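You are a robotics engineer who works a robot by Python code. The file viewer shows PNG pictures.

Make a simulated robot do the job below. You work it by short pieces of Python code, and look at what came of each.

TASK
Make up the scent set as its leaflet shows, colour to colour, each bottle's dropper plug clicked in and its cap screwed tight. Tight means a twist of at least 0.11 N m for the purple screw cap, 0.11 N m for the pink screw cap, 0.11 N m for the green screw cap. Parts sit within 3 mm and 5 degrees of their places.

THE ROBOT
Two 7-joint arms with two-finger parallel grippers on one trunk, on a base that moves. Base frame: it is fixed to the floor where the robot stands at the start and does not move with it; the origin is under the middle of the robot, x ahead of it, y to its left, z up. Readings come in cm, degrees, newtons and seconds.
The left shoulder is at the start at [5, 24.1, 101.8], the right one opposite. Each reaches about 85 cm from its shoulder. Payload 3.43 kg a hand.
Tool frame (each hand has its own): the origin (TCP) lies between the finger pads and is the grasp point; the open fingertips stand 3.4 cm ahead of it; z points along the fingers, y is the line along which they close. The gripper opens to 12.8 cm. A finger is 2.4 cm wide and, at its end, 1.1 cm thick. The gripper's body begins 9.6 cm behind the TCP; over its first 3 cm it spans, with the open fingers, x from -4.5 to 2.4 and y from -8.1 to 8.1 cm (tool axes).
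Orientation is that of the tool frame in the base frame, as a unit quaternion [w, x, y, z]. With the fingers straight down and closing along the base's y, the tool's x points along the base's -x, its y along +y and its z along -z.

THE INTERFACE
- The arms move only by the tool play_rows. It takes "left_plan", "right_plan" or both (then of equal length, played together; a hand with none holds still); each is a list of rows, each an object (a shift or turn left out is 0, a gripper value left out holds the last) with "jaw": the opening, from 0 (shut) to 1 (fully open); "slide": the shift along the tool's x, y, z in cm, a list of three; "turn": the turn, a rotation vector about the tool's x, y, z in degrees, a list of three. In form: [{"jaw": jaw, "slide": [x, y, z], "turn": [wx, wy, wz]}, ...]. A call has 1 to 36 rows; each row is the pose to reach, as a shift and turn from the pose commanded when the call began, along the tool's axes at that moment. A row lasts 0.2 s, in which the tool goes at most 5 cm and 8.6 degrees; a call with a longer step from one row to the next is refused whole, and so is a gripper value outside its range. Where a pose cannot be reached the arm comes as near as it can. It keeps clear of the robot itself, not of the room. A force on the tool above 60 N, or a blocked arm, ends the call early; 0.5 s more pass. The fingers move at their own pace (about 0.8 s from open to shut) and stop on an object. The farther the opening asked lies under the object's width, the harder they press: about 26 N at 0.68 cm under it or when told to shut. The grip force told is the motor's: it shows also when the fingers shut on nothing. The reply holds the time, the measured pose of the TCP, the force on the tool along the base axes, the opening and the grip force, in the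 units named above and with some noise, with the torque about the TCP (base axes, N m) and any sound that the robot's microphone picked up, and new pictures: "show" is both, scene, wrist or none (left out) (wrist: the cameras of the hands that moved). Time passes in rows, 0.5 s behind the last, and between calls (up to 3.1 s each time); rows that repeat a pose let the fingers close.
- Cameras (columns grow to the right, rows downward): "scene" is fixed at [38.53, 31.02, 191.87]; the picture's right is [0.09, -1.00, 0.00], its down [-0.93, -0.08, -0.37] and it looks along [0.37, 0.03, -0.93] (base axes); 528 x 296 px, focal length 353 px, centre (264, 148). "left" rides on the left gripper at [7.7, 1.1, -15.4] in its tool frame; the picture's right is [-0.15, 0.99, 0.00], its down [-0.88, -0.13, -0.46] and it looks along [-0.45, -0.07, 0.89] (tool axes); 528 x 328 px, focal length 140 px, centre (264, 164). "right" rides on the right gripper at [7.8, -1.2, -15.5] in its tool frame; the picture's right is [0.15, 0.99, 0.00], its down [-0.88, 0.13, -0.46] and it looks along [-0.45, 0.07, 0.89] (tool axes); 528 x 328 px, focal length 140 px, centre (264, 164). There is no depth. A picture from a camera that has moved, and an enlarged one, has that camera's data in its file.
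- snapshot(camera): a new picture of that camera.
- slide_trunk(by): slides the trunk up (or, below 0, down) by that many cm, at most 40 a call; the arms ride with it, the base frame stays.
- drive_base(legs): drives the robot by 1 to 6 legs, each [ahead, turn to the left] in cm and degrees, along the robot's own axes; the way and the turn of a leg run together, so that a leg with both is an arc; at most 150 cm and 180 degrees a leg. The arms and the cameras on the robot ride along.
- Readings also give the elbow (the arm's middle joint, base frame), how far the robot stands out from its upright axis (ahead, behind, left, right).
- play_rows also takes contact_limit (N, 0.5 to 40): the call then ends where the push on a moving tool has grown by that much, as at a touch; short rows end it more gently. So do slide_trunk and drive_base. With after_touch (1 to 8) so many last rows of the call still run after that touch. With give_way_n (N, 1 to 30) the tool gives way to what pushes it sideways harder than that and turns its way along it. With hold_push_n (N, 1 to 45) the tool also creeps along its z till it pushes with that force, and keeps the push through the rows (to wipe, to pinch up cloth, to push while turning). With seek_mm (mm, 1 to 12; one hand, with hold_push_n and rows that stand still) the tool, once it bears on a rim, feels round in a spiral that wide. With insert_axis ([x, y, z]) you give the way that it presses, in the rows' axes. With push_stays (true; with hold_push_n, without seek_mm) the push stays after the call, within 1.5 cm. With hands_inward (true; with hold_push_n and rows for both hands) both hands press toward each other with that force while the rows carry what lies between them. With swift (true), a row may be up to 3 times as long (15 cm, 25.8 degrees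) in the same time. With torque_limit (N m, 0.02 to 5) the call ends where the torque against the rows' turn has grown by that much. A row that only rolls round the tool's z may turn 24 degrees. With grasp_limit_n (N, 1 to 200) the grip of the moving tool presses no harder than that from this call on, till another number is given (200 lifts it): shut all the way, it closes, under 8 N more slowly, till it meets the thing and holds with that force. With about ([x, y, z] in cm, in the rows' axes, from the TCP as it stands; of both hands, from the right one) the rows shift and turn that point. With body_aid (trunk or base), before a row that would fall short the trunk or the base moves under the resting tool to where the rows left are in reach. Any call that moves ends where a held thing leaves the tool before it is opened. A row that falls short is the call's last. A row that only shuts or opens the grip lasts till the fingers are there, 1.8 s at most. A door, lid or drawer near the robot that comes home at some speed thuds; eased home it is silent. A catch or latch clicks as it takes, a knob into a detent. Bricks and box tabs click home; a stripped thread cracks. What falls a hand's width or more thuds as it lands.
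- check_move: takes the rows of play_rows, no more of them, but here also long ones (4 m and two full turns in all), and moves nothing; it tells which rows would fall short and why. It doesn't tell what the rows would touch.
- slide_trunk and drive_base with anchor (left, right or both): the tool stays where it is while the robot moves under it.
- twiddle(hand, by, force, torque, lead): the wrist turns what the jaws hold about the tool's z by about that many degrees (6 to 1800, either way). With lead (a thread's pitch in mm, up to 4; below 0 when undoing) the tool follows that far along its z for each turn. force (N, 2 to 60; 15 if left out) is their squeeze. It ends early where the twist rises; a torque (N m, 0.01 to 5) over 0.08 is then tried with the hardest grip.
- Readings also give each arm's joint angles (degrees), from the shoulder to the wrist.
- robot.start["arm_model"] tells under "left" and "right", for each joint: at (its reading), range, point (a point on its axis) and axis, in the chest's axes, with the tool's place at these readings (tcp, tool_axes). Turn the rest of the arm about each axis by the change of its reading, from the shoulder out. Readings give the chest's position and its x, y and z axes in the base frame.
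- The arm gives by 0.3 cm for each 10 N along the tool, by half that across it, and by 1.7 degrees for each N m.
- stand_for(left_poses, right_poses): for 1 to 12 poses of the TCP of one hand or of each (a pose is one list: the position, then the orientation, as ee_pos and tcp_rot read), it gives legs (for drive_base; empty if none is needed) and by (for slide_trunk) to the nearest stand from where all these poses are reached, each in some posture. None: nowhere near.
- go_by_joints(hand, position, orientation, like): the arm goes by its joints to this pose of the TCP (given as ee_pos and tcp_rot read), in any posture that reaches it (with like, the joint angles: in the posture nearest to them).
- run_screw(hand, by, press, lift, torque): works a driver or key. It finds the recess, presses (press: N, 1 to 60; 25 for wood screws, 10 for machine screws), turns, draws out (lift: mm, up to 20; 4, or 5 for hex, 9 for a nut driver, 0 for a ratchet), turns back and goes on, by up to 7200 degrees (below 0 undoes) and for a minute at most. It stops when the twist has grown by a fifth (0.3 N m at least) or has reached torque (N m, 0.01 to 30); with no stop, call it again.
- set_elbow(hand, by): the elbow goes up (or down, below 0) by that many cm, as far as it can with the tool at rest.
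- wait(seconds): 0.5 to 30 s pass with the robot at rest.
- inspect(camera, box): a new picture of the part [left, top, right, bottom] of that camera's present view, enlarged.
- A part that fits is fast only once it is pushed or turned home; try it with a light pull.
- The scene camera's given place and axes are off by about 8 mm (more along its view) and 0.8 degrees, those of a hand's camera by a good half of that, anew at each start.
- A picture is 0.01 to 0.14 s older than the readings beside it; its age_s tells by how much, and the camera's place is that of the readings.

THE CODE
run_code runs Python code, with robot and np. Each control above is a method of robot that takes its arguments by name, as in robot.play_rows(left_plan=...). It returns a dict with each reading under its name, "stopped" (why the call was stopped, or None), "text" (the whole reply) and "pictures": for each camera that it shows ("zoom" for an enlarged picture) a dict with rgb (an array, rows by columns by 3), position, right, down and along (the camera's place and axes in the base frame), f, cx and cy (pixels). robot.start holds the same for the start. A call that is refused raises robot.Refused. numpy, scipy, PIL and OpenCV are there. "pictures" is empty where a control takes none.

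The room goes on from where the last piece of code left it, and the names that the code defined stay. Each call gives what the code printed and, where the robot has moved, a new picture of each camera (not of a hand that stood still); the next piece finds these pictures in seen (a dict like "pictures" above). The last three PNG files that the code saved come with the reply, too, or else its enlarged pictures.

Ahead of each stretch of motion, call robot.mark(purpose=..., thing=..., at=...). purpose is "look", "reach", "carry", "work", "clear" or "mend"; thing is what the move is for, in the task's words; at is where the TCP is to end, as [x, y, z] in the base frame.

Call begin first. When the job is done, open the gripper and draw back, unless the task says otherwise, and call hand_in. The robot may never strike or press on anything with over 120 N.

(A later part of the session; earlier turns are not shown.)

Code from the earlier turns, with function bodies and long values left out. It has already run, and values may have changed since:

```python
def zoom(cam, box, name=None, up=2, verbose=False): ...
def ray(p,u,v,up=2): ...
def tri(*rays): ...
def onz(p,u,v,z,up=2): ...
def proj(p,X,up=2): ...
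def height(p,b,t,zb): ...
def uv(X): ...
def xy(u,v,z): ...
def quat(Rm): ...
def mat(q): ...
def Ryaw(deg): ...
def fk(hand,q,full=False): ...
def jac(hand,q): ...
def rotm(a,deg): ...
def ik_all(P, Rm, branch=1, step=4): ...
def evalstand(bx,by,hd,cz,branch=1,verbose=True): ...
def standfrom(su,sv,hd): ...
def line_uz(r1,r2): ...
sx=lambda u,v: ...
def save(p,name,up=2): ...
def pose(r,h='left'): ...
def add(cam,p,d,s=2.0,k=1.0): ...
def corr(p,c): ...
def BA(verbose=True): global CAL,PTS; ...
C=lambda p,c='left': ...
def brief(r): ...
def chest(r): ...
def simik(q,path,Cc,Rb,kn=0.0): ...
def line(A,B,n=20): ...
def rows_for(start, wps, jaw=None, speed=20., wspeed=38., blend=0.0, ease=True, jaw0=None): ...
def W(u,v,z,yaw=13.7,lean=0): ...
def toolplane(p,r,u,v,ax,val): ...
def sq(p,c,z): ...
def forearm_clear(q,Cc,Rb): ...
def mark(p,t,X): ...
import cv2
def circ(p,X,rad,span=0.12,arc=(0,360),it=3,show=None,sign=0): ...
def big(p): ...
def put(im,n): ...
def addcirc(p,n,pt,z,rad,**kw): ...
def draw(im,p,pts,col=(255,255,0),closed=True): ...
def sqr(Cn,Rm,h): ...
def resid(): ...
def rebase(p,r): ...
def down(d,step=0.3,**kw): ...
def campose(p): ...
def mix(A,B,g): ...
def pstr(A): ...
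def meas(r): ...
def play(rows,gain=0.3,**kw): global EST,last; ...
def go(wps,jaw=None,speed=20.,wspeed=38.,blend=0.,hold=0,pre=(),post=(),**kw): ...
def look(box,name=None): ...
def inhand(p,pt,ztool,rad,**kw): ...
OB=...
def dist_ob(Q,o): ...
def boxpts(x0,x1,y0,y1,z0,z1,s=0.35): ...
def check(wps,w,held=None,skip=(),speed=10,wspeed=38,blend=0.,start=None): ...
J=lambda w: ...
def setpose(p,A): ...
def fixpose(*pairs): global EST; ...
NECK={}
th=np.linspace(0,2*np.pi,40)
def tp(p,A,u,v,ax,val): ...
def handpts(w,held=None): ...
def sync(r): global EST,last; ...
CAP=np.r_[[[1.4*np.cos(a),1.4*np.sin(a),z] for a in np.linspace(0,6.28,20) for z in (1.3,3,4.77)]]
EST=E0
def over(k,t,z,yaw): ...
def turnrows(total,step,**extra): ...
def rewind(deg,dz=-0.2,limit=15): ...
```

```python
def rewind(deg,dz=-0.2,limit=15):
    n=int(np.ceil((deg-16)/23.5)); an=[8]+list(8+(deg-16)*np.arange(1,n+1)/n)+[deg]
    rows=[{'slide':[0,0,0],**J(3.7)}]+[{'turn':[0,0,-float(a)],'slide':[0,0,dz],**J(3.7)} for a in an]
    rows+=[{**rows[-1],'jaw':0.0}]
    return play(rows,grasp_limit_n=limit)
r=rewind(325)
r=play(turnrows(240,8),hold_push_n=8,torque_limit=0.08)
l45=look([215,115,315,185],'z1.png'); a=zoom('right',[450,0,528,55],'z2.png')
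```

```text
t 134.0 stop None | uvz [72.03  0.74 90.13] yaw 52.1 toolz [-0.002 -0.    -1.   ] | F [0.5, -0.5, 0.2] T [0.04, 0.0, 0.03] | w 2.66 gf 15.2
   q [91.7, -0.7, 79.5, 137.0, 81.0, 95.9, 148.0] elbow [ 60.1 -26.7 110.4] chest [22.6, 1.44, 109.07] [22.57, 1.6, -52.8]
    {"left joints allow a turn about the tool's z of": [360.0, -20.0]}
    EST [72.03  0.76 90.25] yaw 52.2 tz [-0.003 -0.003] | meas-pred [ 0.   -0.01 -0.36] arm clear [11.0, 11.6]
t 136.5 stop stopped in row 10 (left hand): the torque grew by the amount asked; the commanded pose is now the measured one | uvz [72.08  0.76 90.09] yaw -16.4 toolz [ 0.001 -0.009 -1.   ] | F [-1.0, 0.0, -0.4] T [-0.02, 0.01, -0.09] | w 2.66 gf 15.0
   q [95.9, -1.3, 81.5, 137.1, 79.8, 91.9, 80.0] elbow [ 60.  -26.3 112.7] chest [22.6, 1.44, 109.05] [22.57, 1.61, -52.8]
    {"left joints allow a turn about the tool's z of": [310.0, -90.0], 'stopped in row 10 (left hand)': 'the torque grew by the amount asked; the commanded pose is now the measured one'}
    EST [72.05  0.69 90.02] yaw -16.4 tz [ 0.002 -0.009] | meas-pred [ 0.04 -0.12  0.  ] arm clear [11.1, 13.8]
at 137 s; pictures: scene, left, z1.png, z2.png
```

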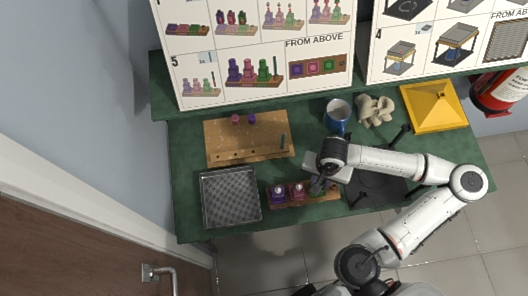

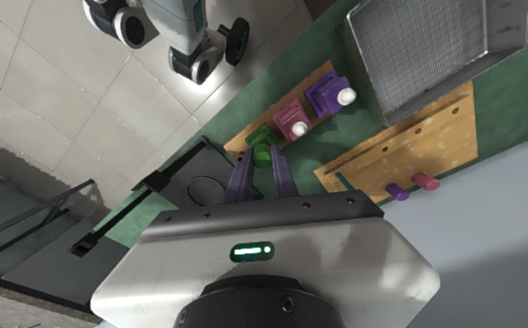

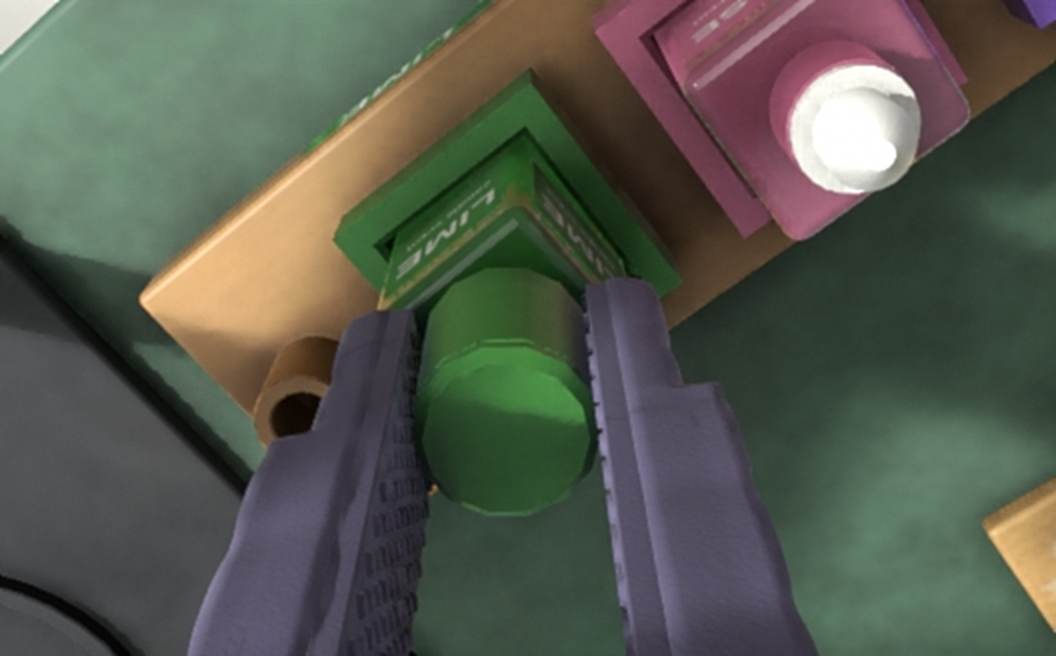

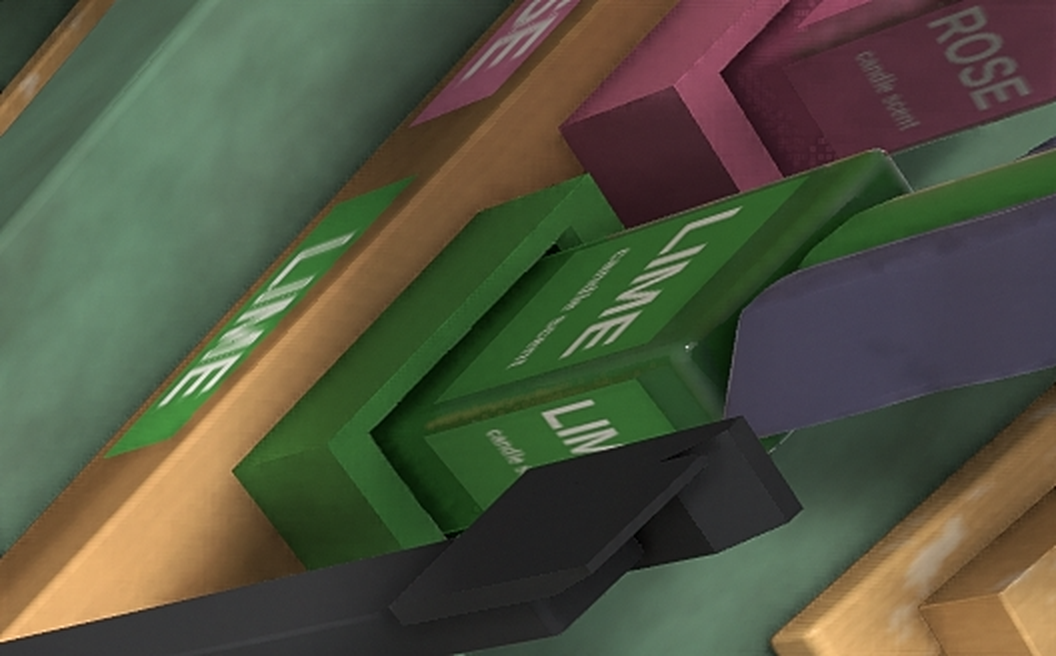

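```python
r=play(turnrows(14,2.5),hold_push_n=8,torque_limit=0.32)
```

```text
t 138.8 stop None | uvz [72.1   0.61 89.94] yaw -30.0 toolz [-0.002 -0.008 -1.   ] | F [-2.1, -1.6, 7.9] T [-0.07, 0.02, 0.13] | w 2.66 gf 15.0
   q [96.6, -1.3, 82.2, 136.9, 79.7, 91.1, 66.7] elbow [ 59.7 -26.8 112.9] chest [22.51, 1.55, 109.1] [22.57, 1.6, -52.8]
    {"left joints allow a turn about the tool's z of": [290.0, -100.0]}
    EST [72.07  0.64 89.93] yaw -30.2 tz [-0.001 -0.008] | meas-pred [ 0.04 -0.1   0.  ] arm clear [11.0, 14.2]
at 139 s; pictures: scene, left
```

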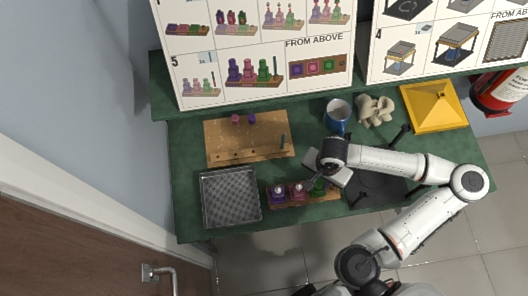

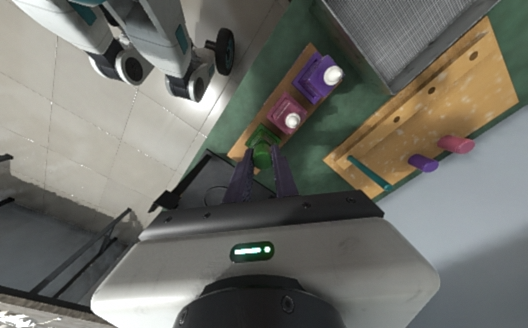

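```python
l46=look([225,130,305,182],'z1.png')
r=play(turnrows(8,2.0),hold_push_n=8,torque_limit=0.3)
l47=look([225,130,305,182],'z2.png')
```

```text
t 140.0 stop None | uvz [72.09  0.62 89.89] yaw -38.1 toolz [-0.005 -0.008 -1.   ] | F [-1.7, -3.2, 5.2] T [-0.08, 0.11, 0.2] | w 2.66 gf 15.0
   q [97.2, -1.4, 82.5, 136.9, 79.4, 90.5, 58.7] elbow [ 59.8 -26.8 113. ] chest [22.53, 1.55, 109.09] [22.57, 1.6, -52.8]
    {"left joints allow a turn about the tool's z of": [290.0, -110.0]}
    EST [72.01  0.62 89.97] yaw -38.2 tz [-0.004 -0.008] | meas-pred [-0.11 -0.03  0.  ] arm clear [11.0, 14.5]
at 140 s; pictures: scene, left, z1.png, z2.png
```

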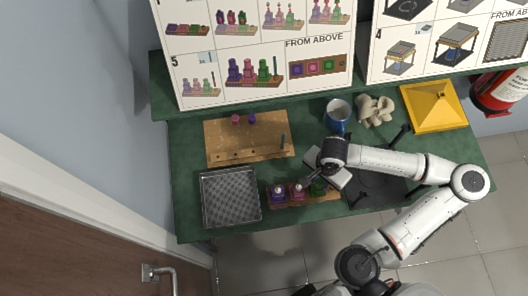

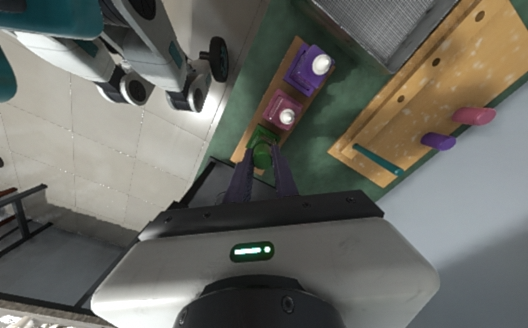

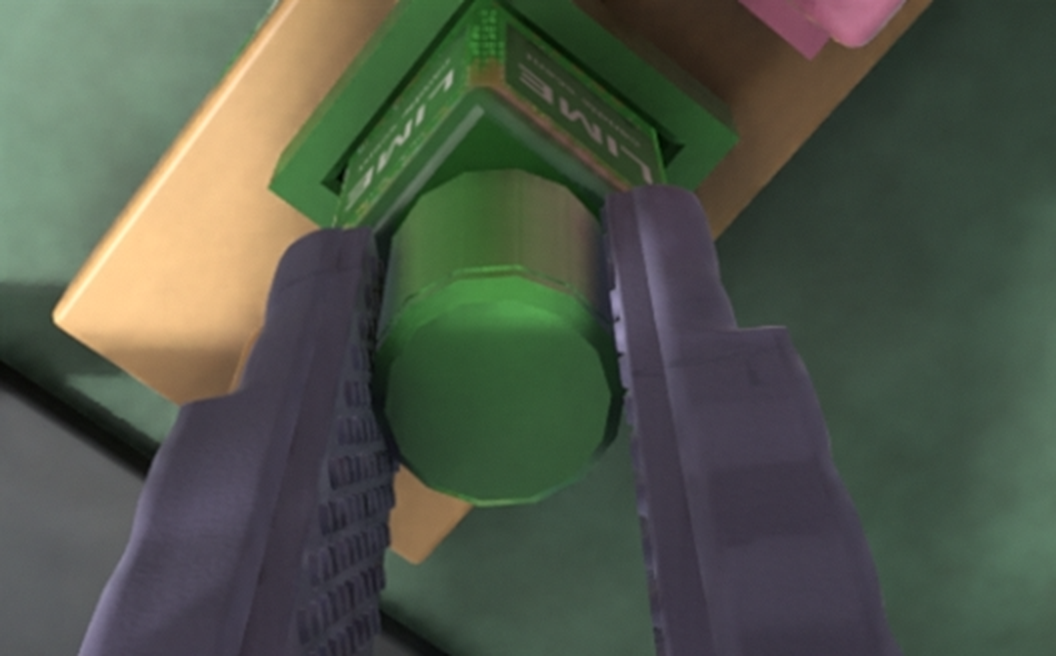

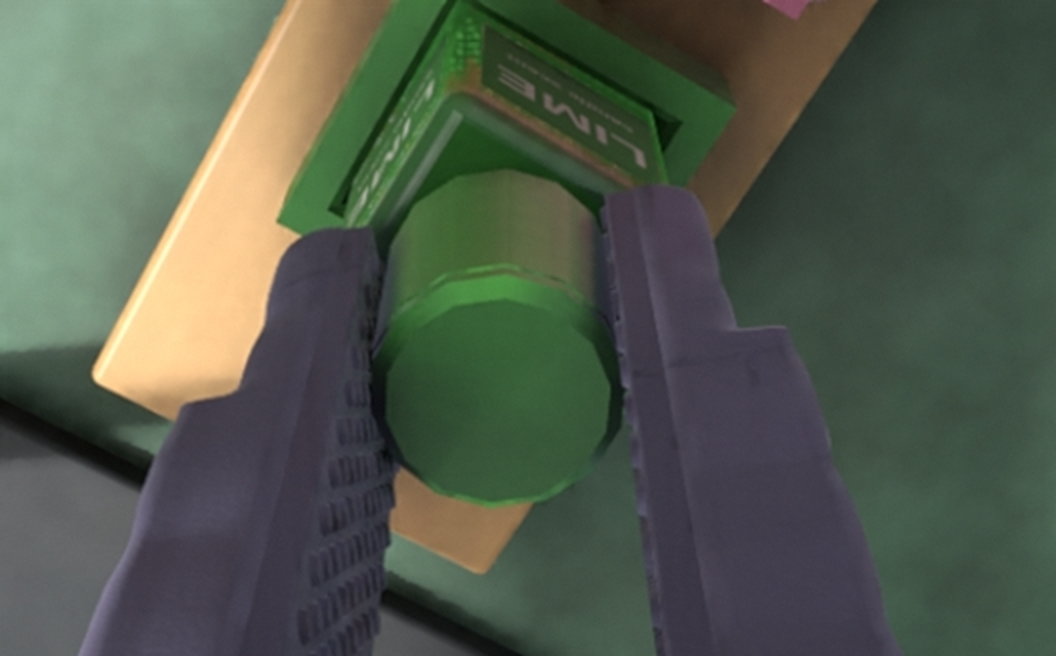

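```python
for i in range(2):
    r=robot.wait(seconds=0.5); print(r['left_torque'],r['left_mean force'],r.get('heard'))
s47=zoom('scene',[260,165,348,214],'z1.png')
```

```text
[-0.05, 0.04, 0.12] [-1.28, -3.08, 5.22] None
[-0.07, 0.03, 0.14] [-0.65, -2.39, 5.59] None
at 141 s; pictures: scene, z1.png
```

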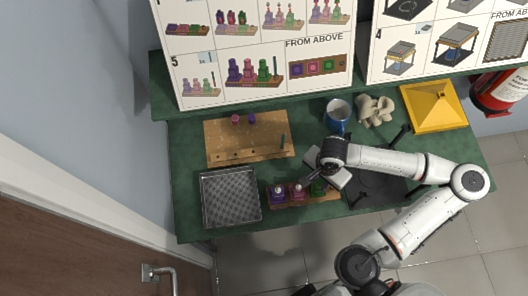

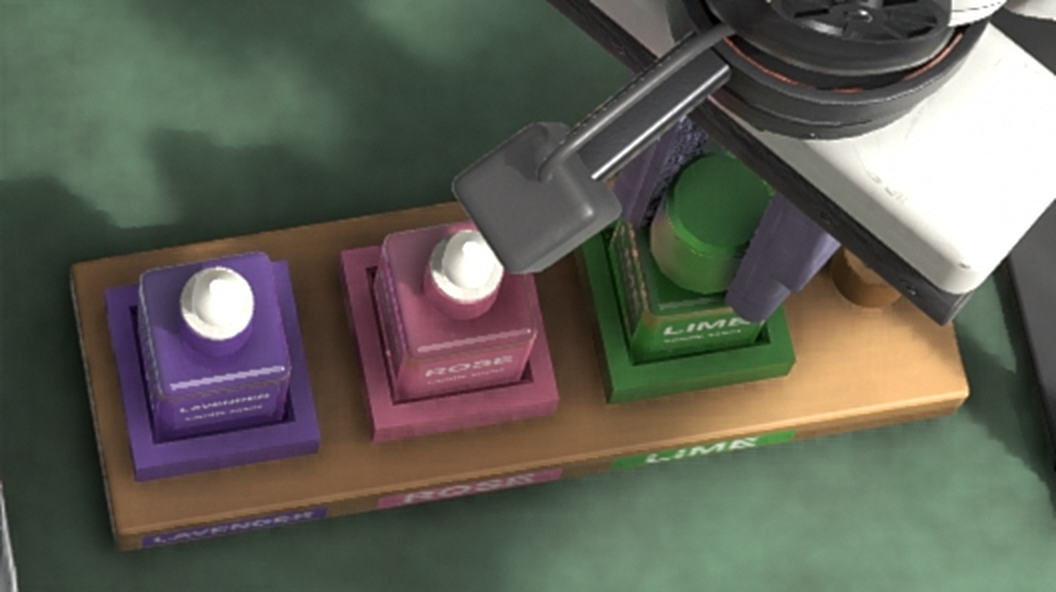

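```python
r=play([{'slide':[0,0,0],'jaw':0.0}]+turnrows(7,2.0),hold_push_n=10,torque_limit=0.25,grasp_limit_n=200)
l48=look([225,130,305,182],'z1.png')
```

```text
t 143.1 stop stopped in row 5 (left hand): the torque grew by the amount asked; the commanded pose is now the measured one | uvz [72.08  0.62 89.89] yaw -44.1 toolz [-0.001 -0.012 -1.   ] | F [1.1, 0.0, -0.2] T [-0.04, 0.0, 0.0] | w 2.63 gf 25.4
   q [97.7, -1.5, 82.6, 137.2, 79.4, 90.1, 52.7] elbow [ 59.9 -26.5 113.6] chest [22.58, 1.45, 109.01] [22.57, 1.61, -52.8]
    {"left joints allow a turn about the tool's z of": [280.0, -120.0], 'stopped in row 5 (left hand)': 'the torque grew by the amount asked; the commanded pose is now the measured one'}
    EST [72.04  0.61 89.93] yaw -44.0 tz [-0.001 -0.011] | meas-pred [ 0.04 -0.02  0.  ] arm clear [11.1, 14.7]
at 143 s; pictures: scene, left, z1.png
```

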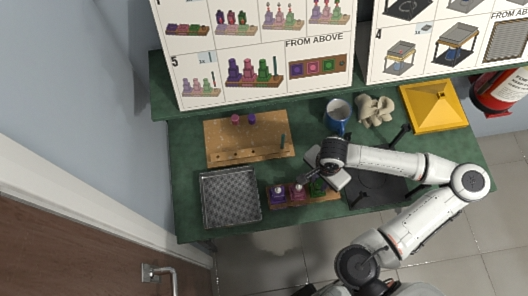

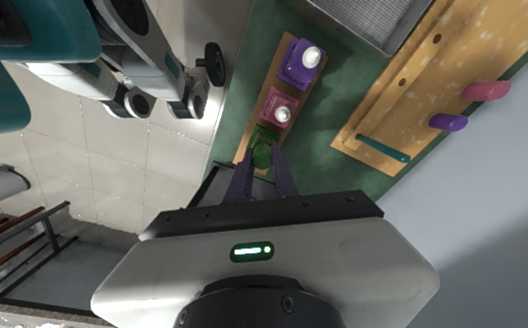

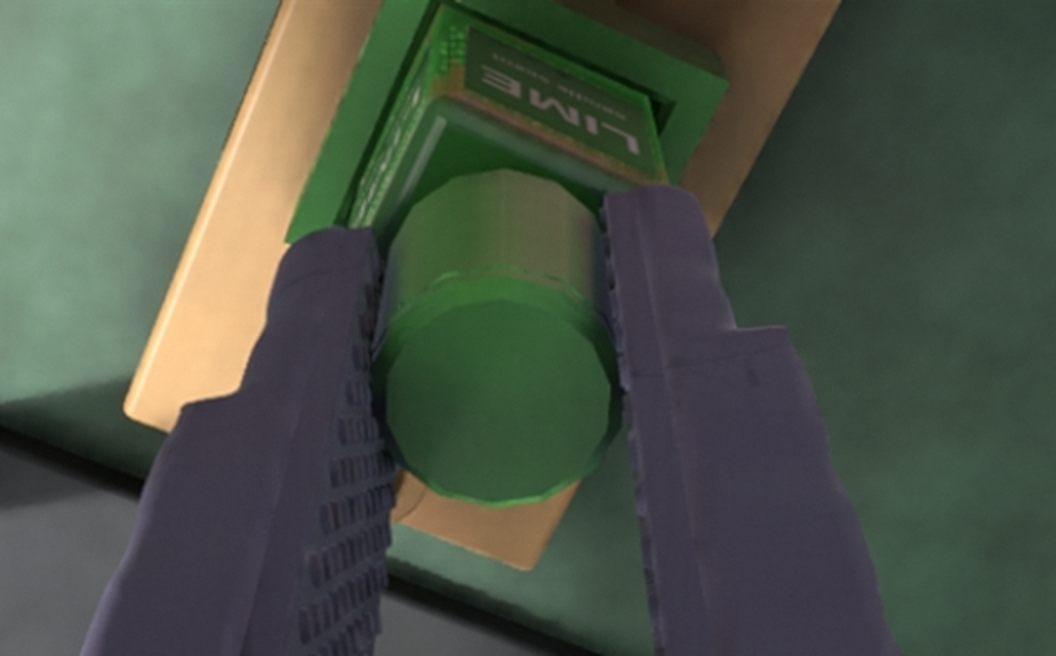

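```python
mark('clear','green screw cap',xy(72,0.7,93.6))
r=play([{'slide':[0,0,0],**J(4.2)}])
OB['gneck']=(72.0,0.68,0,1.42,None,89.2)
wp=[W(72.05,0.65,93.8,-36),W(76.5,3.5,93.6,-15),W(80.3,11,85.2,5),W(84,14.8,84.6),W(91.5,15.5,84.4),W(97,17.39,83.6),W(100.5,17.39,83.1)]
check(wp,4.2,blend=0.9,speed=13)
mark('reach','purple screw cap',xy(100.5,17.39,83.1))
r=go(wp,speed=13,blend=0.9)
l49=look([215,122,315,184],'z1.png'); l49b=look([200,30,400,180],'z2.png')
```

```text
t 143.9 stop None | uvz [72.07  0.61 89.9 ] yaw -44.1 toolz [ 0.002 -0.011 -1.   ] | F [0.0, -0.1, 0.4] T [-0.02, 0.01, 0.03] | w 4.23 gf 0.1
   q [97.6, -1.5, 82.6, 137.2, 79.4, 90.1, 52.7] elbow [ 59.6 -26.5 113.5] chest [22.58, 1.44, 109.03] [22.57, 1.6, -52.8]
    {'left_mean force': [-0.49, 0.11, 0.24], 'right_mean force': [0.07, 0.26, 0.3], "left joints allow a turn about the tool's z of": [280.0, -120.0]}
    EST [72.04  0.61 89.94] yaw -44.0 tz [-0.   -0.01] | meas-pred [ 0.02 -0.01  0.01] arm clear [11.1, 14.6]
19 rows {'gbot': 0.85, 'gneck': 0.41, 'rod': 1.91, 'rack': 1.0, 'tray': 1.21, 'pcap': 1.18, 'vcap': 0.75} forearm [ 2.4 11.1] q [ 89.  58.  95.  52.  87.  86. 137.] elbow [ 77.3  -1.7 108.6]
t 148.2 stop None | uvz [100.46  17.32  83.2 ] yaw 13.6 toolz [ 0.     0.002 -1.   ] | F [-0.6, 0.9, -0.1] T [0.01, -0.01, -0.01] | w 4.23 gf 0.0
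   q [90.2, 57.4, 95.2, 52.6, 86.7, 85.7, 136.5] elbow [ 77.1  -1.6 108.9] chest [22.58, 1.44, 109.03] [22.57, 1.6, -52.8]
    {"left joints allow a turn about the tool's z of": [310.0, -30.0]}
    EST [100.5   17.32  83.19] yaw 13.6 tz [0.    0.001] | meas-pred [ 0.01 -0.13  0.17] arm clear [2.9, 12.3]
at 148 s; pictures: scene, left, z1.png, z2.png
```

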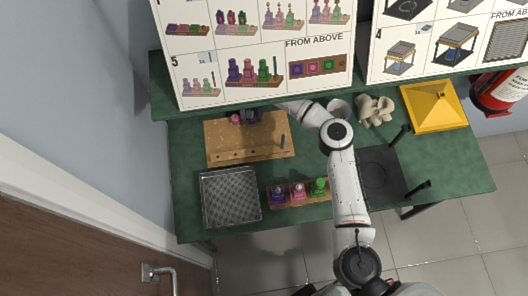

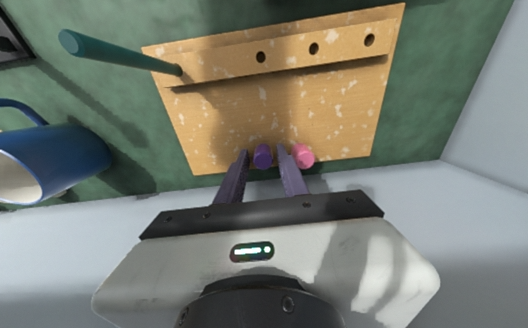

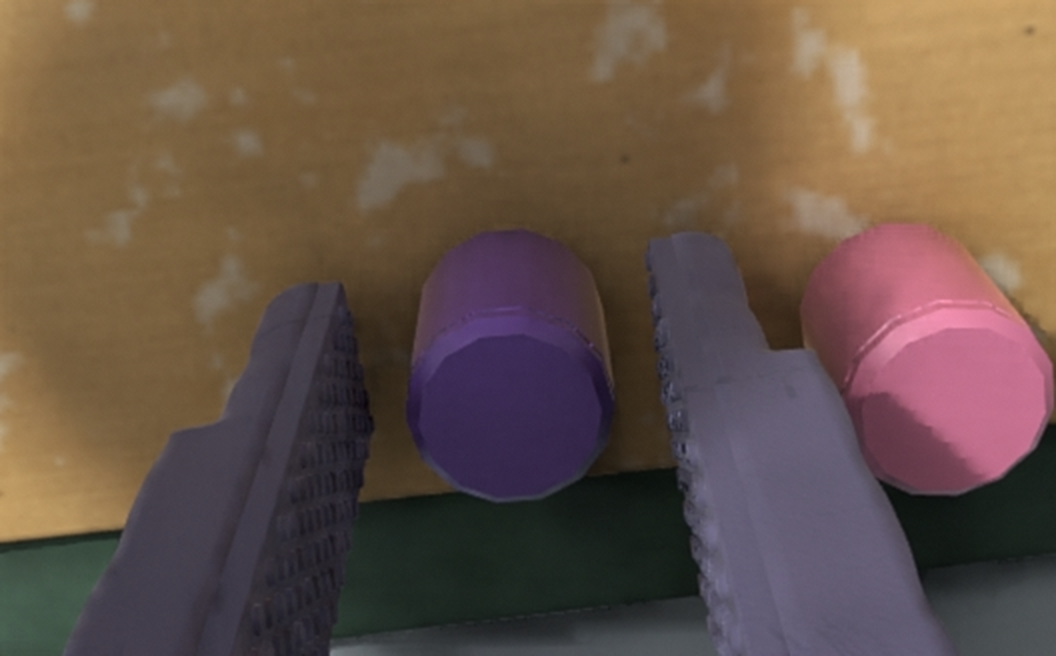

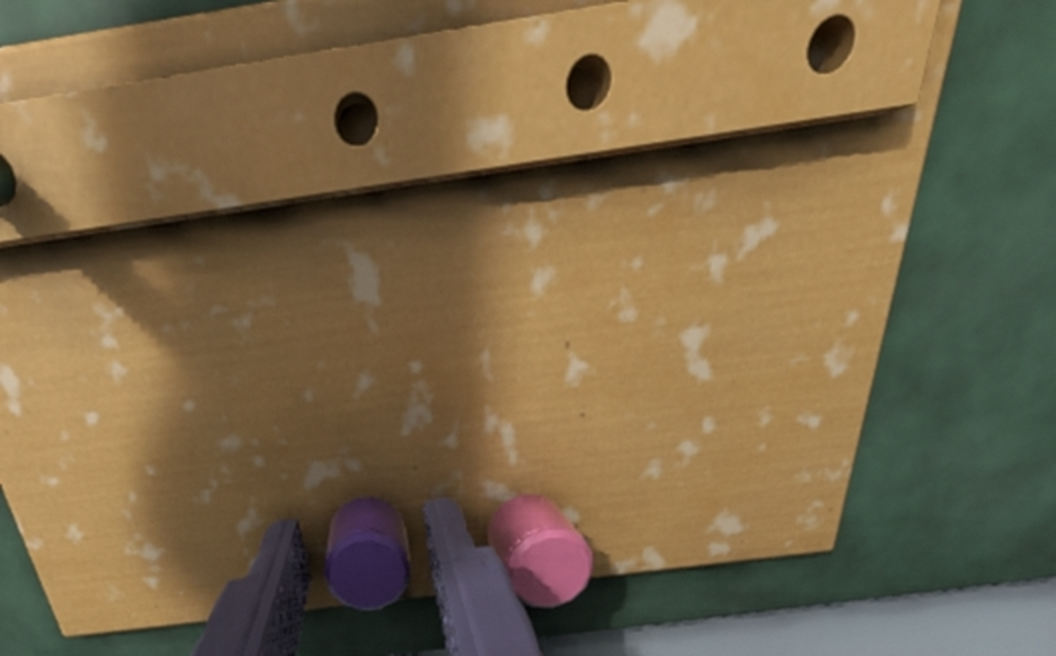

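```python
fixpose((l49b,dict(hole3=(356,119),hole2=(589,82),hole1=(831,44),bBL=(833,549),bBR=(63,636))),(l49,{}))
t=inhand(l49,(510,415),EST[0][2]-81.87,1.2,span=0.07)
inhand(l49,(954,410),EST[0][2]-81.87,1.2,span=0.07)
s=[float(t[0])+0.03,float(t[1]),float(EST[0][2]-83.08)]
r=play([{'slide':s,'jaw':0.0}]*2)
l50=look([215,122,315,184],'z2.png')
ZC=EST[0][2]-81.87; tc=inhand(l50,(505,408),ZC,1.2,span=0.1)
del OB['vcap']; u1,v1=uv(EST[0])[:2]
wp=[W(u1,v1,84.9),W(91,14.8,84.9),W(84.5,14.3,84.9),W(80.3,14,85.0,25),W(75.8,13.6,94.4,60),over('v',tc,94.2,82)]
check(wp,2.8,CAP,blend=0.7,speed=13)
if 2.5<r['left_grip_width']<2.85:
    mark('carry','purple screw cap',xy(71.97,13.42,90.9))
    r=go(wp,speed=13,blend=0.7)
    l51=look([205,95,325,185],'z1.png')
```

```text
fix [ 0.03  0.06 -0.03] [ 0.06 -0.01  0.06] res [-0.0, 0.0, -0.0, -1.0, -0.0, 0.0, 1.0, 1.0, 2.0, -0.0] -> [100.53  17.38  83.16] yaw 13.7 tz [0.001 0.002]
in hand [-0.292  0.046  1.289] 1.228 0.015 world [100.826  17.431  81.87 ]
in hand [-1.001  5.811  1.3  ] 1.226 0.019 world [101.539  23.196  81.87 ]
t 149.1 stop None | uvz [100.79  17.37  83.09] yaw 13.7 toolz [ 0.     0.002 -1.   ] | F [0.1, -0.1, 0.6] T [-0.02, 0.04, -0.01] | w 2.66 gf 25.3
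   q [90.0, 58.1, 95.5, 51.1, 86.6, 85.6, 137.3] elbow [ 77.6  -1.4 108.8] chest [22.58, 1.44, 109.03] [22.57, 1.6, -52.8]
    {"left joints allow a turn about the tool's z of": [310.0, -30.0]}
    EST [100.77  17.41  83.1 ] yaw 13.6 tz [0.    0.001] | meas-pred [-0.06 -0.03  0.03] arm clear [3.0, 12.4]
in hand [-0.036 -0.005  1.227] 1.229 0.015 world [100.802  17.41   81.87 ]
18 rows {'vbot': 1.99, 'vneck': 0.47, 'rack': 0.53, 'pcap': 1.86} forearm [ 1.8 11.6] q [ 95.  29.  71. 129.  76. 100. 154.] elbow [ 72.1 -16.1 112.1]
t 153.2 stop None | uvz [72.   13.36 94.06] yaw 82.0 toolz [-0.001  0.002 -1.   ] | F [-0.1, 0.9, -0.1] T [-0.02, -0.02, 0.0] | w 2.66 gf 25.7
   q [97.9, 28.1, 70.8, 129.4, 74.5, 97.3, 155.0] elbow [ 71.8 -16.7 113.4] chest [22.58, 1.44, 109.04] [22.57, 1.6, -52.8]
    {"left joints allow a turn about the tool's z of": [360.0, -20.0]}
    EST [71.99 13.37 94.14] yaw 82.0 tz [-0.001  0.001] | meas-pred [ 0.06 -0.04 -0.1 ] arm clear [10.4, 15.8]
at 153 s; pictures: scene, left, z2.png, z1.png
```

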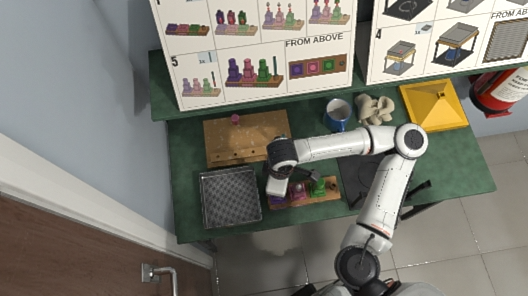

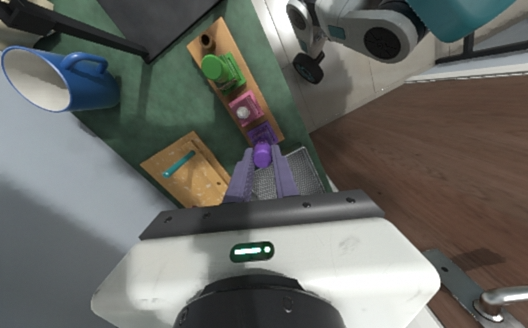

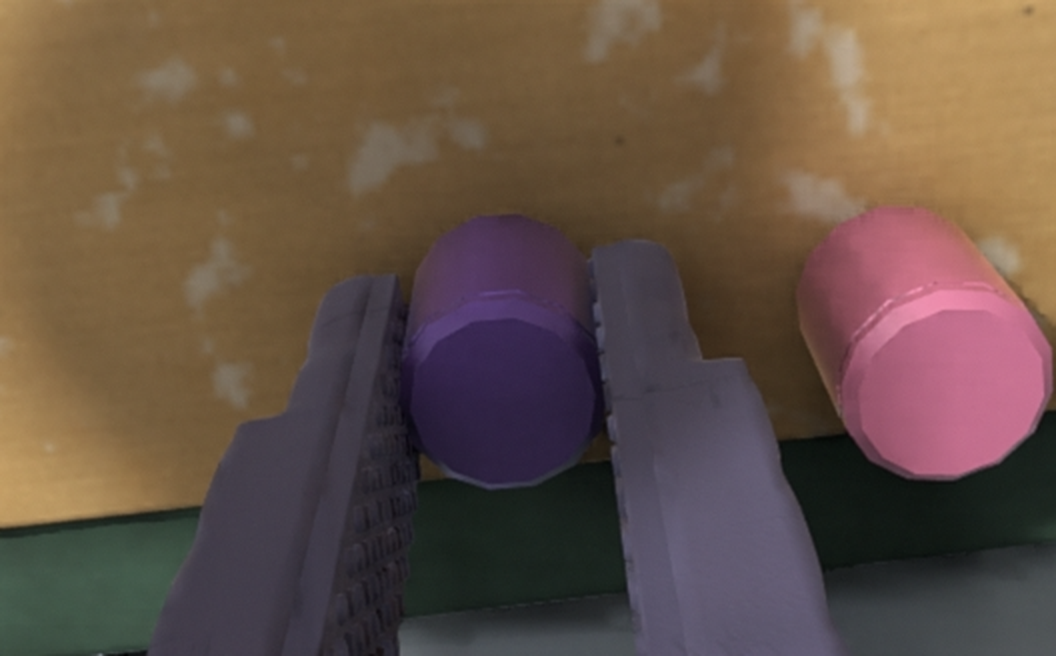

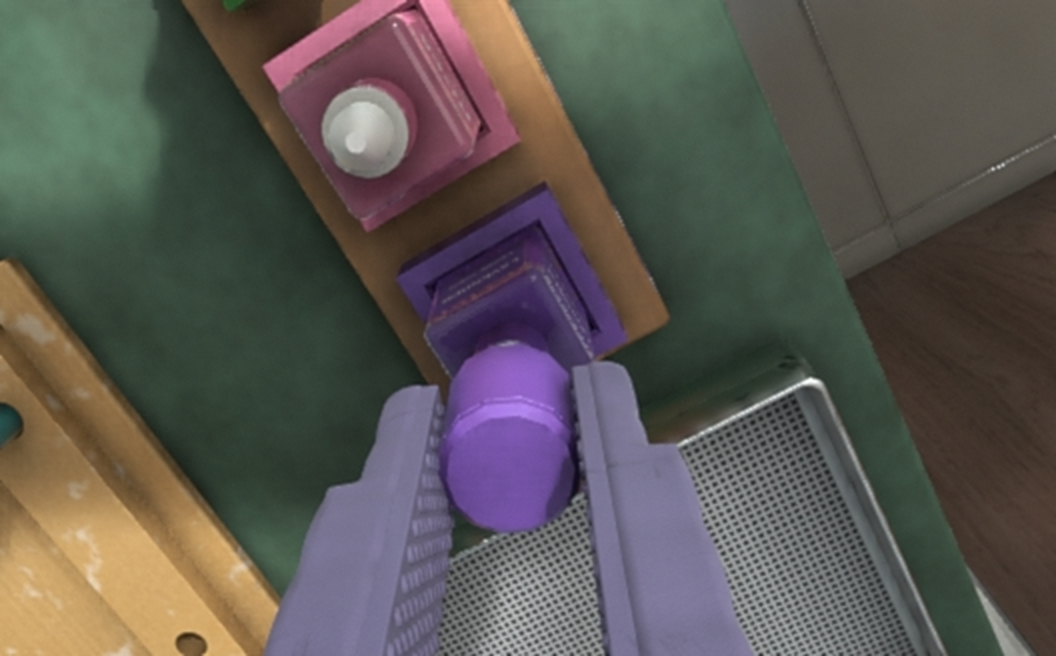

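```python
tc=inhand(l50,(504,403),ZC,1.2,span=0.06,arc=(70,290))
fixpose((l51,dict(pBR=(262,67),pBL=(368,233),pFL=(522,142),vBR=(397,277),vFR=(549,192),vFL=(628,341),hole3=(191,644))))
r=go([over('v',tc,93.9,82),over('v',tc,92.4,82)],speed=4)
mark('work','purple screw cap',xy(71.97,13.42,90.3))
r=play([{'slide':[0,0,0]}]*4,hold_push_n=8,seek_mm=2.5)
l52=look([215,105,315,185],'z1.png')
```

```text
in hand [ 0.007 -0.01   1.227] 1.196 0.006 world [100.759  17.404  81.87 ]
fix [-0.02 -0.03 -0.05] [-0.02  0.02  0.03] res [1.0, 0.0, 1.0, 0.0, -1.0, -1.0, -1.0, 1.0, -1.0, -1.0, 1.0, -0.0, 0.0, -1.0] -> [71.96 13.34 94.1 ] yaw 82.0 tz [-0.002  0.001]
t 154.3 stop None | uvz [71.78 13.69 92.44] yaw 82.0 toolz [ 0.007 -0.001 -1.   ] | F [-0.1, -0.7, 0.7] T [0.0, -0.02, -0.03] | w 2.66 gf 26.1
   q [97.2, 28.1, 74.3, 130.8, 77.4, 95.1, 154.3] elbow [ 71.6 -16.3 112.6] chest [22.58, 1.44, 109.04] [22.57, 1.6, -52.8]
    {"left joints allow a turn about the tool's z of": [360.0, -20.0]}
    EST [71.91 13.53 92.41] yaw 81.9 tz [ 0.004 -0.001] | meas-pred [-0.1   0.18  0.02] arm clear [10.4, 15.2]
t 171.6 stop None | uvz [71.59 13.71 92.05] yaw 82.9 toolz [ 0.014 -0.006 -1.   ] | F [3.9, -2.0, 8.7] T [-0.05, -0.27, 0.0] | w 2.66 gf 25.8
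   q [97.4, 28.8, 74.8, 131.2, 78.2, 94.8, 154.3] elbow [ 72.  -16.  113.3] chest [22.56, 1.4, 109.04] [22.57, 1.6, -52.8]
    {'left_mean force': [0.27, 0.06, 7.64], 'right_mean force': [-0.01, -0.06, 0.07], "left joints allow a turn about the tool's z of": [360.0, -20.0], 'the left tool went since the first touch': [-0.2, 0.13, 0.03]}
    EST [71.62 13.73 92.09] yaw 82.9 tz [ 0.013 -0.006] | meas-pred [0. 0. 0.] arm clear [10.3, 15.2]
at 172 s; pictures: scene, left, z1.png
```

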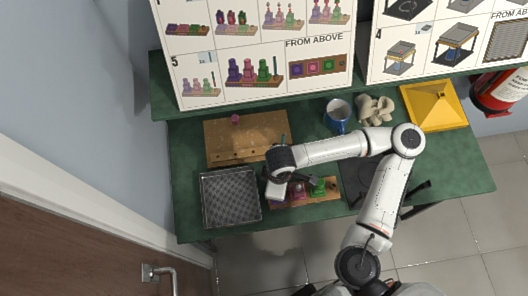

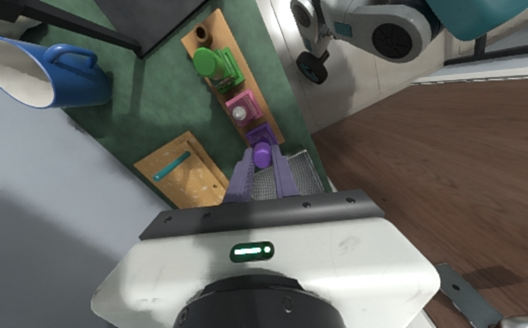

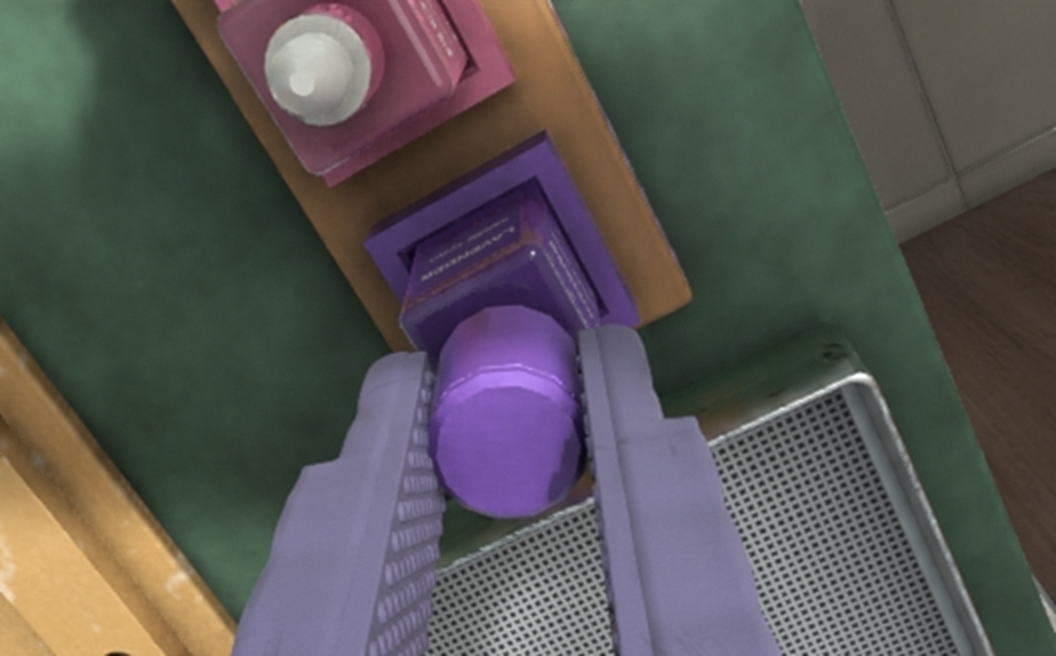

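```python
fixpose((l52,dict(pBL=(331,187),pFL=(516,80),vBR=(363,242),vFR=(548,140),vFL=(641,322))))
t=inhand(l52,(507,451),ZC,1.2,span=0.06,arc=(70,290))
print('cap bottom centre',uv(EST[0]+EST[1]@[tc[0],tc[1],4.75]),NECK['v'])
print('corner',uv(onz(C(l52),533,255,85.6)),uv(onz(C(l51),534,278,85.6)))
s52=zoom('scene',[260,165,348,214],'z1.png')
```

```text
fix [ 0.12 -0.05 -0.  ] [-0.01 -0.02  0.02] res [-0.0, 0.0, -0.0, 0.0, 0.0, -1.0, -1.0, 1.0, 0.0, -0.0] -> [71.74 13.68 92.09] yaw 82.9 tz [ 0.014 -0.007]
in hand [-0.028 -0.032  1.227] 1.231 0.011 world [71.797 13.687 90.861]
cap bottom centre [71.813 13.638 87.338] [71.97 13.42 87.3 ]
corner [70.529 12.177 85.6  ] [70.592 11.962 85.6  ]
at 172 s; pictures: z1.png
```

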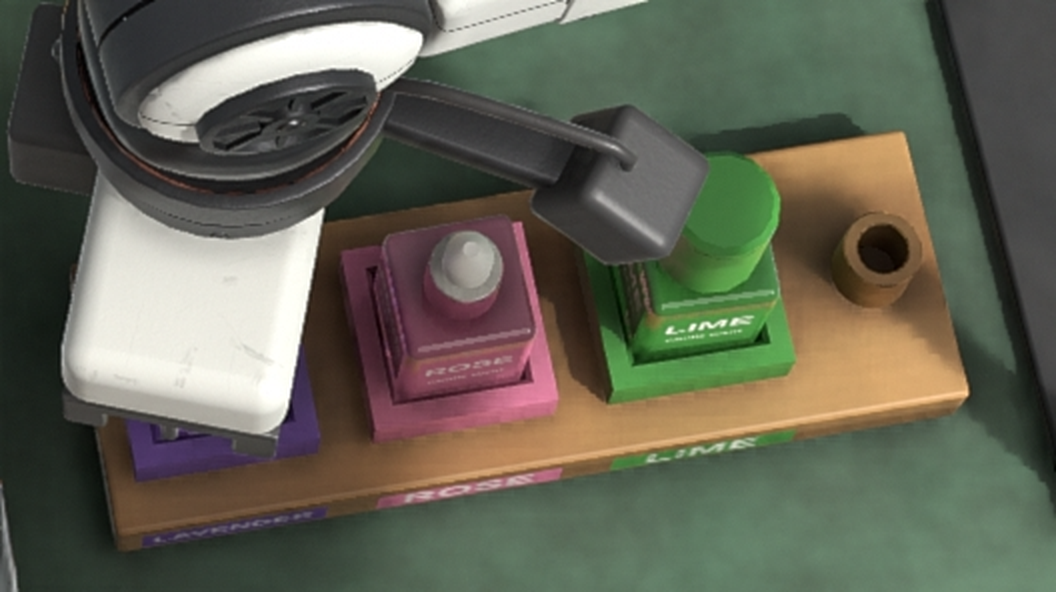

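```python
mark('mend','purple screw cap',xy(71.97,13.42,92.7))
r=go([(EST[0]+[0,0,0.7],EST[1]),over('v',tc,92.9,82.5)],speed=2.5,gain=1.0)
l53=look([215,105,315,185],'z1.png'); l53z=look([225,115,305,165],'z2.png')
```

```text
t 172.8 stop None | uvz [71.86 13.67 92.64] yaw 81.6 toolz [-0.008  0.003 -1.   ] | F [-0.8, -0.1, 0.3] T [-0.01, 0.06, -0.04] | w 2.66 gf 26.3
   q [97.1, 28.2, 74.0, 130.2, 76.6, 95.3, 154.5] elbow [ 71.7 -16.4 113. ] chest [22.58, 1.45, 109.04] [22.57, 1.6, -52.8]
    {"left joints allow a turn about the tool's z of": [360.0, -20.0]}
    EST [71.91 13.63 92.6 ] yaw 81.6 tz [-0.008  0.001] | meas-pred [-0.06  0.2  -0.3 ] arm clear [10.4, 15.2]
at 173 s; pictures: scene, left, z1.png, z2.png
```

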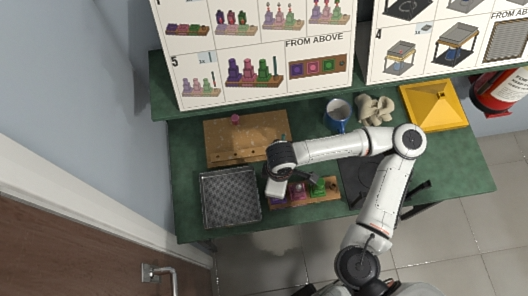

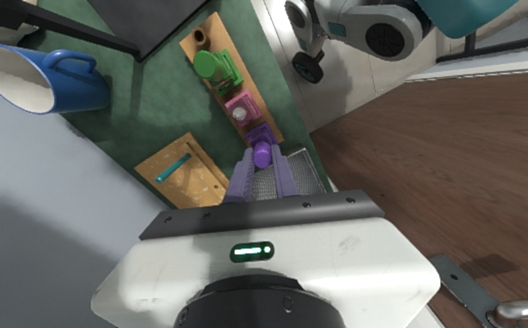

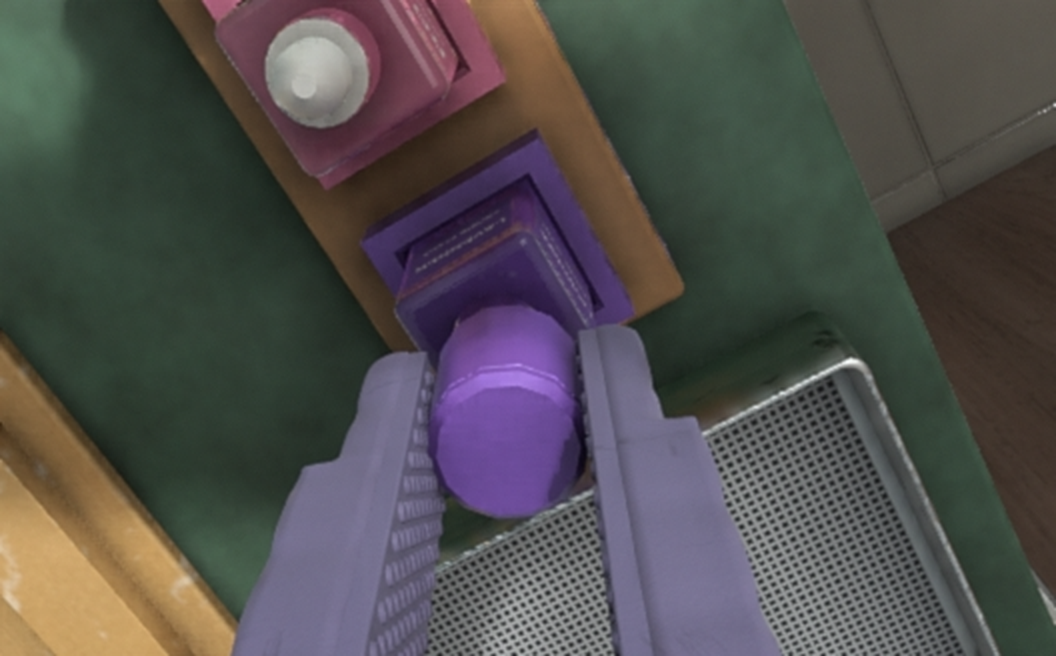

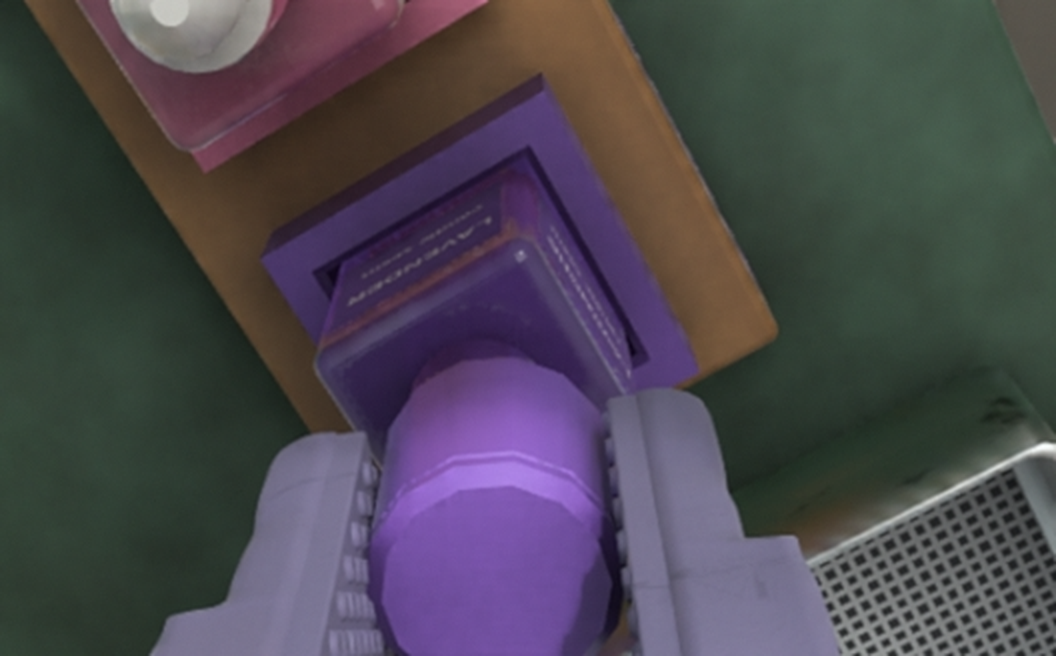

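```python
fixpose((l53,dict(pBL=(326,191),pFL=(506,80))),(l53z,dict(vBR=(260,260),vFR=(545,89),vFL=(700,372),pBL=(206,173))))
print('cap bottom centre',uv(EST[0]+EST[1]@[tc[0],tc[1],4.75]),NECK['v'])
h=uv(onz(C(l53z),520,256,85.6)); print('neck from corner',h+[1.44,1.47,0])
im=big(l53z); c=C(l53z)
draw(im,c,sqr(xy(71.97,13.42,85.4),Ryaw(13.7),1.7))
draw(im,c,[xy(71.97,13.42,85.6)+0.93*np.array([np.cos(a),np.sin(a),0]) for a in th],(0,255,255))
draw(im,c,[EST[0]+EST[1]@[tc[0]+1.4*np.cos(a),tc[1]+1.4*np.sin(a),4.75] for a in th],(255,0,0))
put(cv2.resize(im[150:478,250:778],None,fx=2,fy=2,interpolation=cv2.INTER_CUBIC),'z1.png')
```

```text
fix [-0.05 -0.03 -0.03] [-0.01  0.02 -0.02] res [1.0, -0.0, 0.0, 0.0, -0.0, -2.0, -0.0, 1.0, 0.0, -0.0, -0.0, 1.0] -> [71.86 13.59 92.57] yaw 81.5 tz [-0.009  0.001]
cap bottom centre [71.822 13.59  87.815] [71.97 13.42 87.3 ]
neck from corner [72.007 13.431 85.6  ]
at 173 s; pictures: z1.png
```

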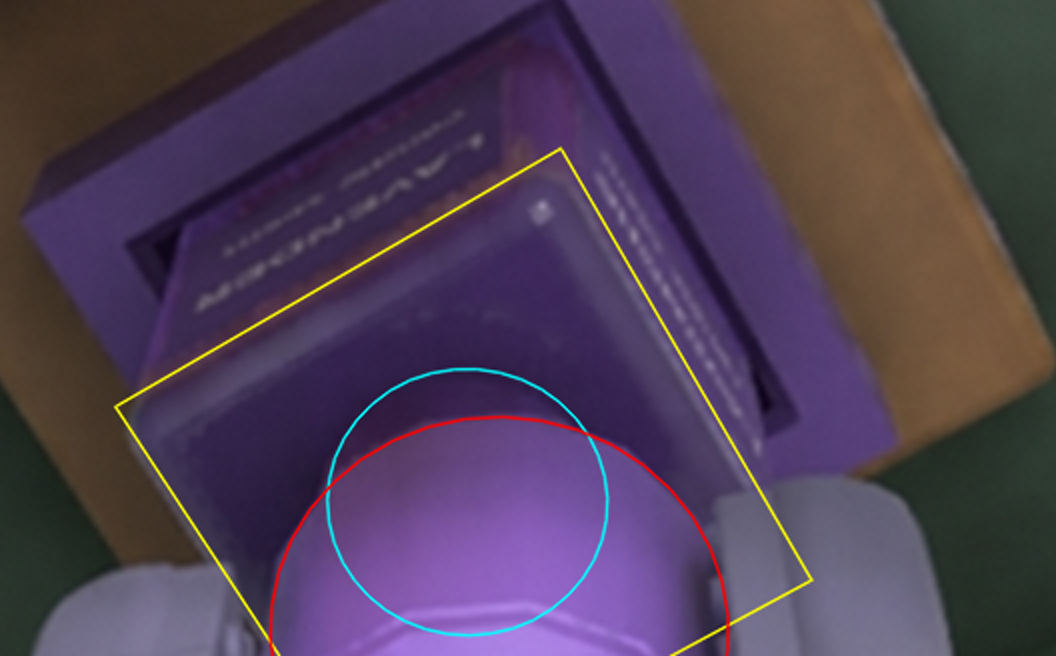

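```python
NECK['v'][:2]=(72.01,13.43)
r=go([over('v',tc,92.45,82),over('v',tc,90.6,82)],speed=1.3,contact_limit=5)
l54=look([225,115,305,165],'z1.png')
```

```text
t 174.3 stop stopped in row 5 (left hand): the force on the tool changed by as much as was asked; the commanded pose now lies on the row's line, as far along as the tool got | uvz [71.9  13.4  92.01] yaw 82.1 toolz [ 0.  0. -1.] | F [-0.1, 0.3, -0.2] T [0.0, -0.02, -0.04] | w 2.66 gf 25.7
   q [96.8, 27.7, 75.0, 130.6, 77.7, 94.8, 155.3] elbow [ 71.7 -16.7 112.5] chest [22.58, 1.44, 109.03] [22.57, 1.6, -52.8]
    {"left joints allow a turn about the tool's z of": [360.0, -20.0], 'stopped in row 5 (left hand)': "the force on the tool changed by as much as was asked; the commanded pose now lies on the row's line, as far along as the tool got"}
    EST [71.99 13.43 92.06] yaw 82.1 tz [ 0.001 -0.   ] | meas-pred [-0.03 -0.02  0.  ] arm clear [10.5, 15.0]
at 174 s; pictures: scene, left, z1.png
```

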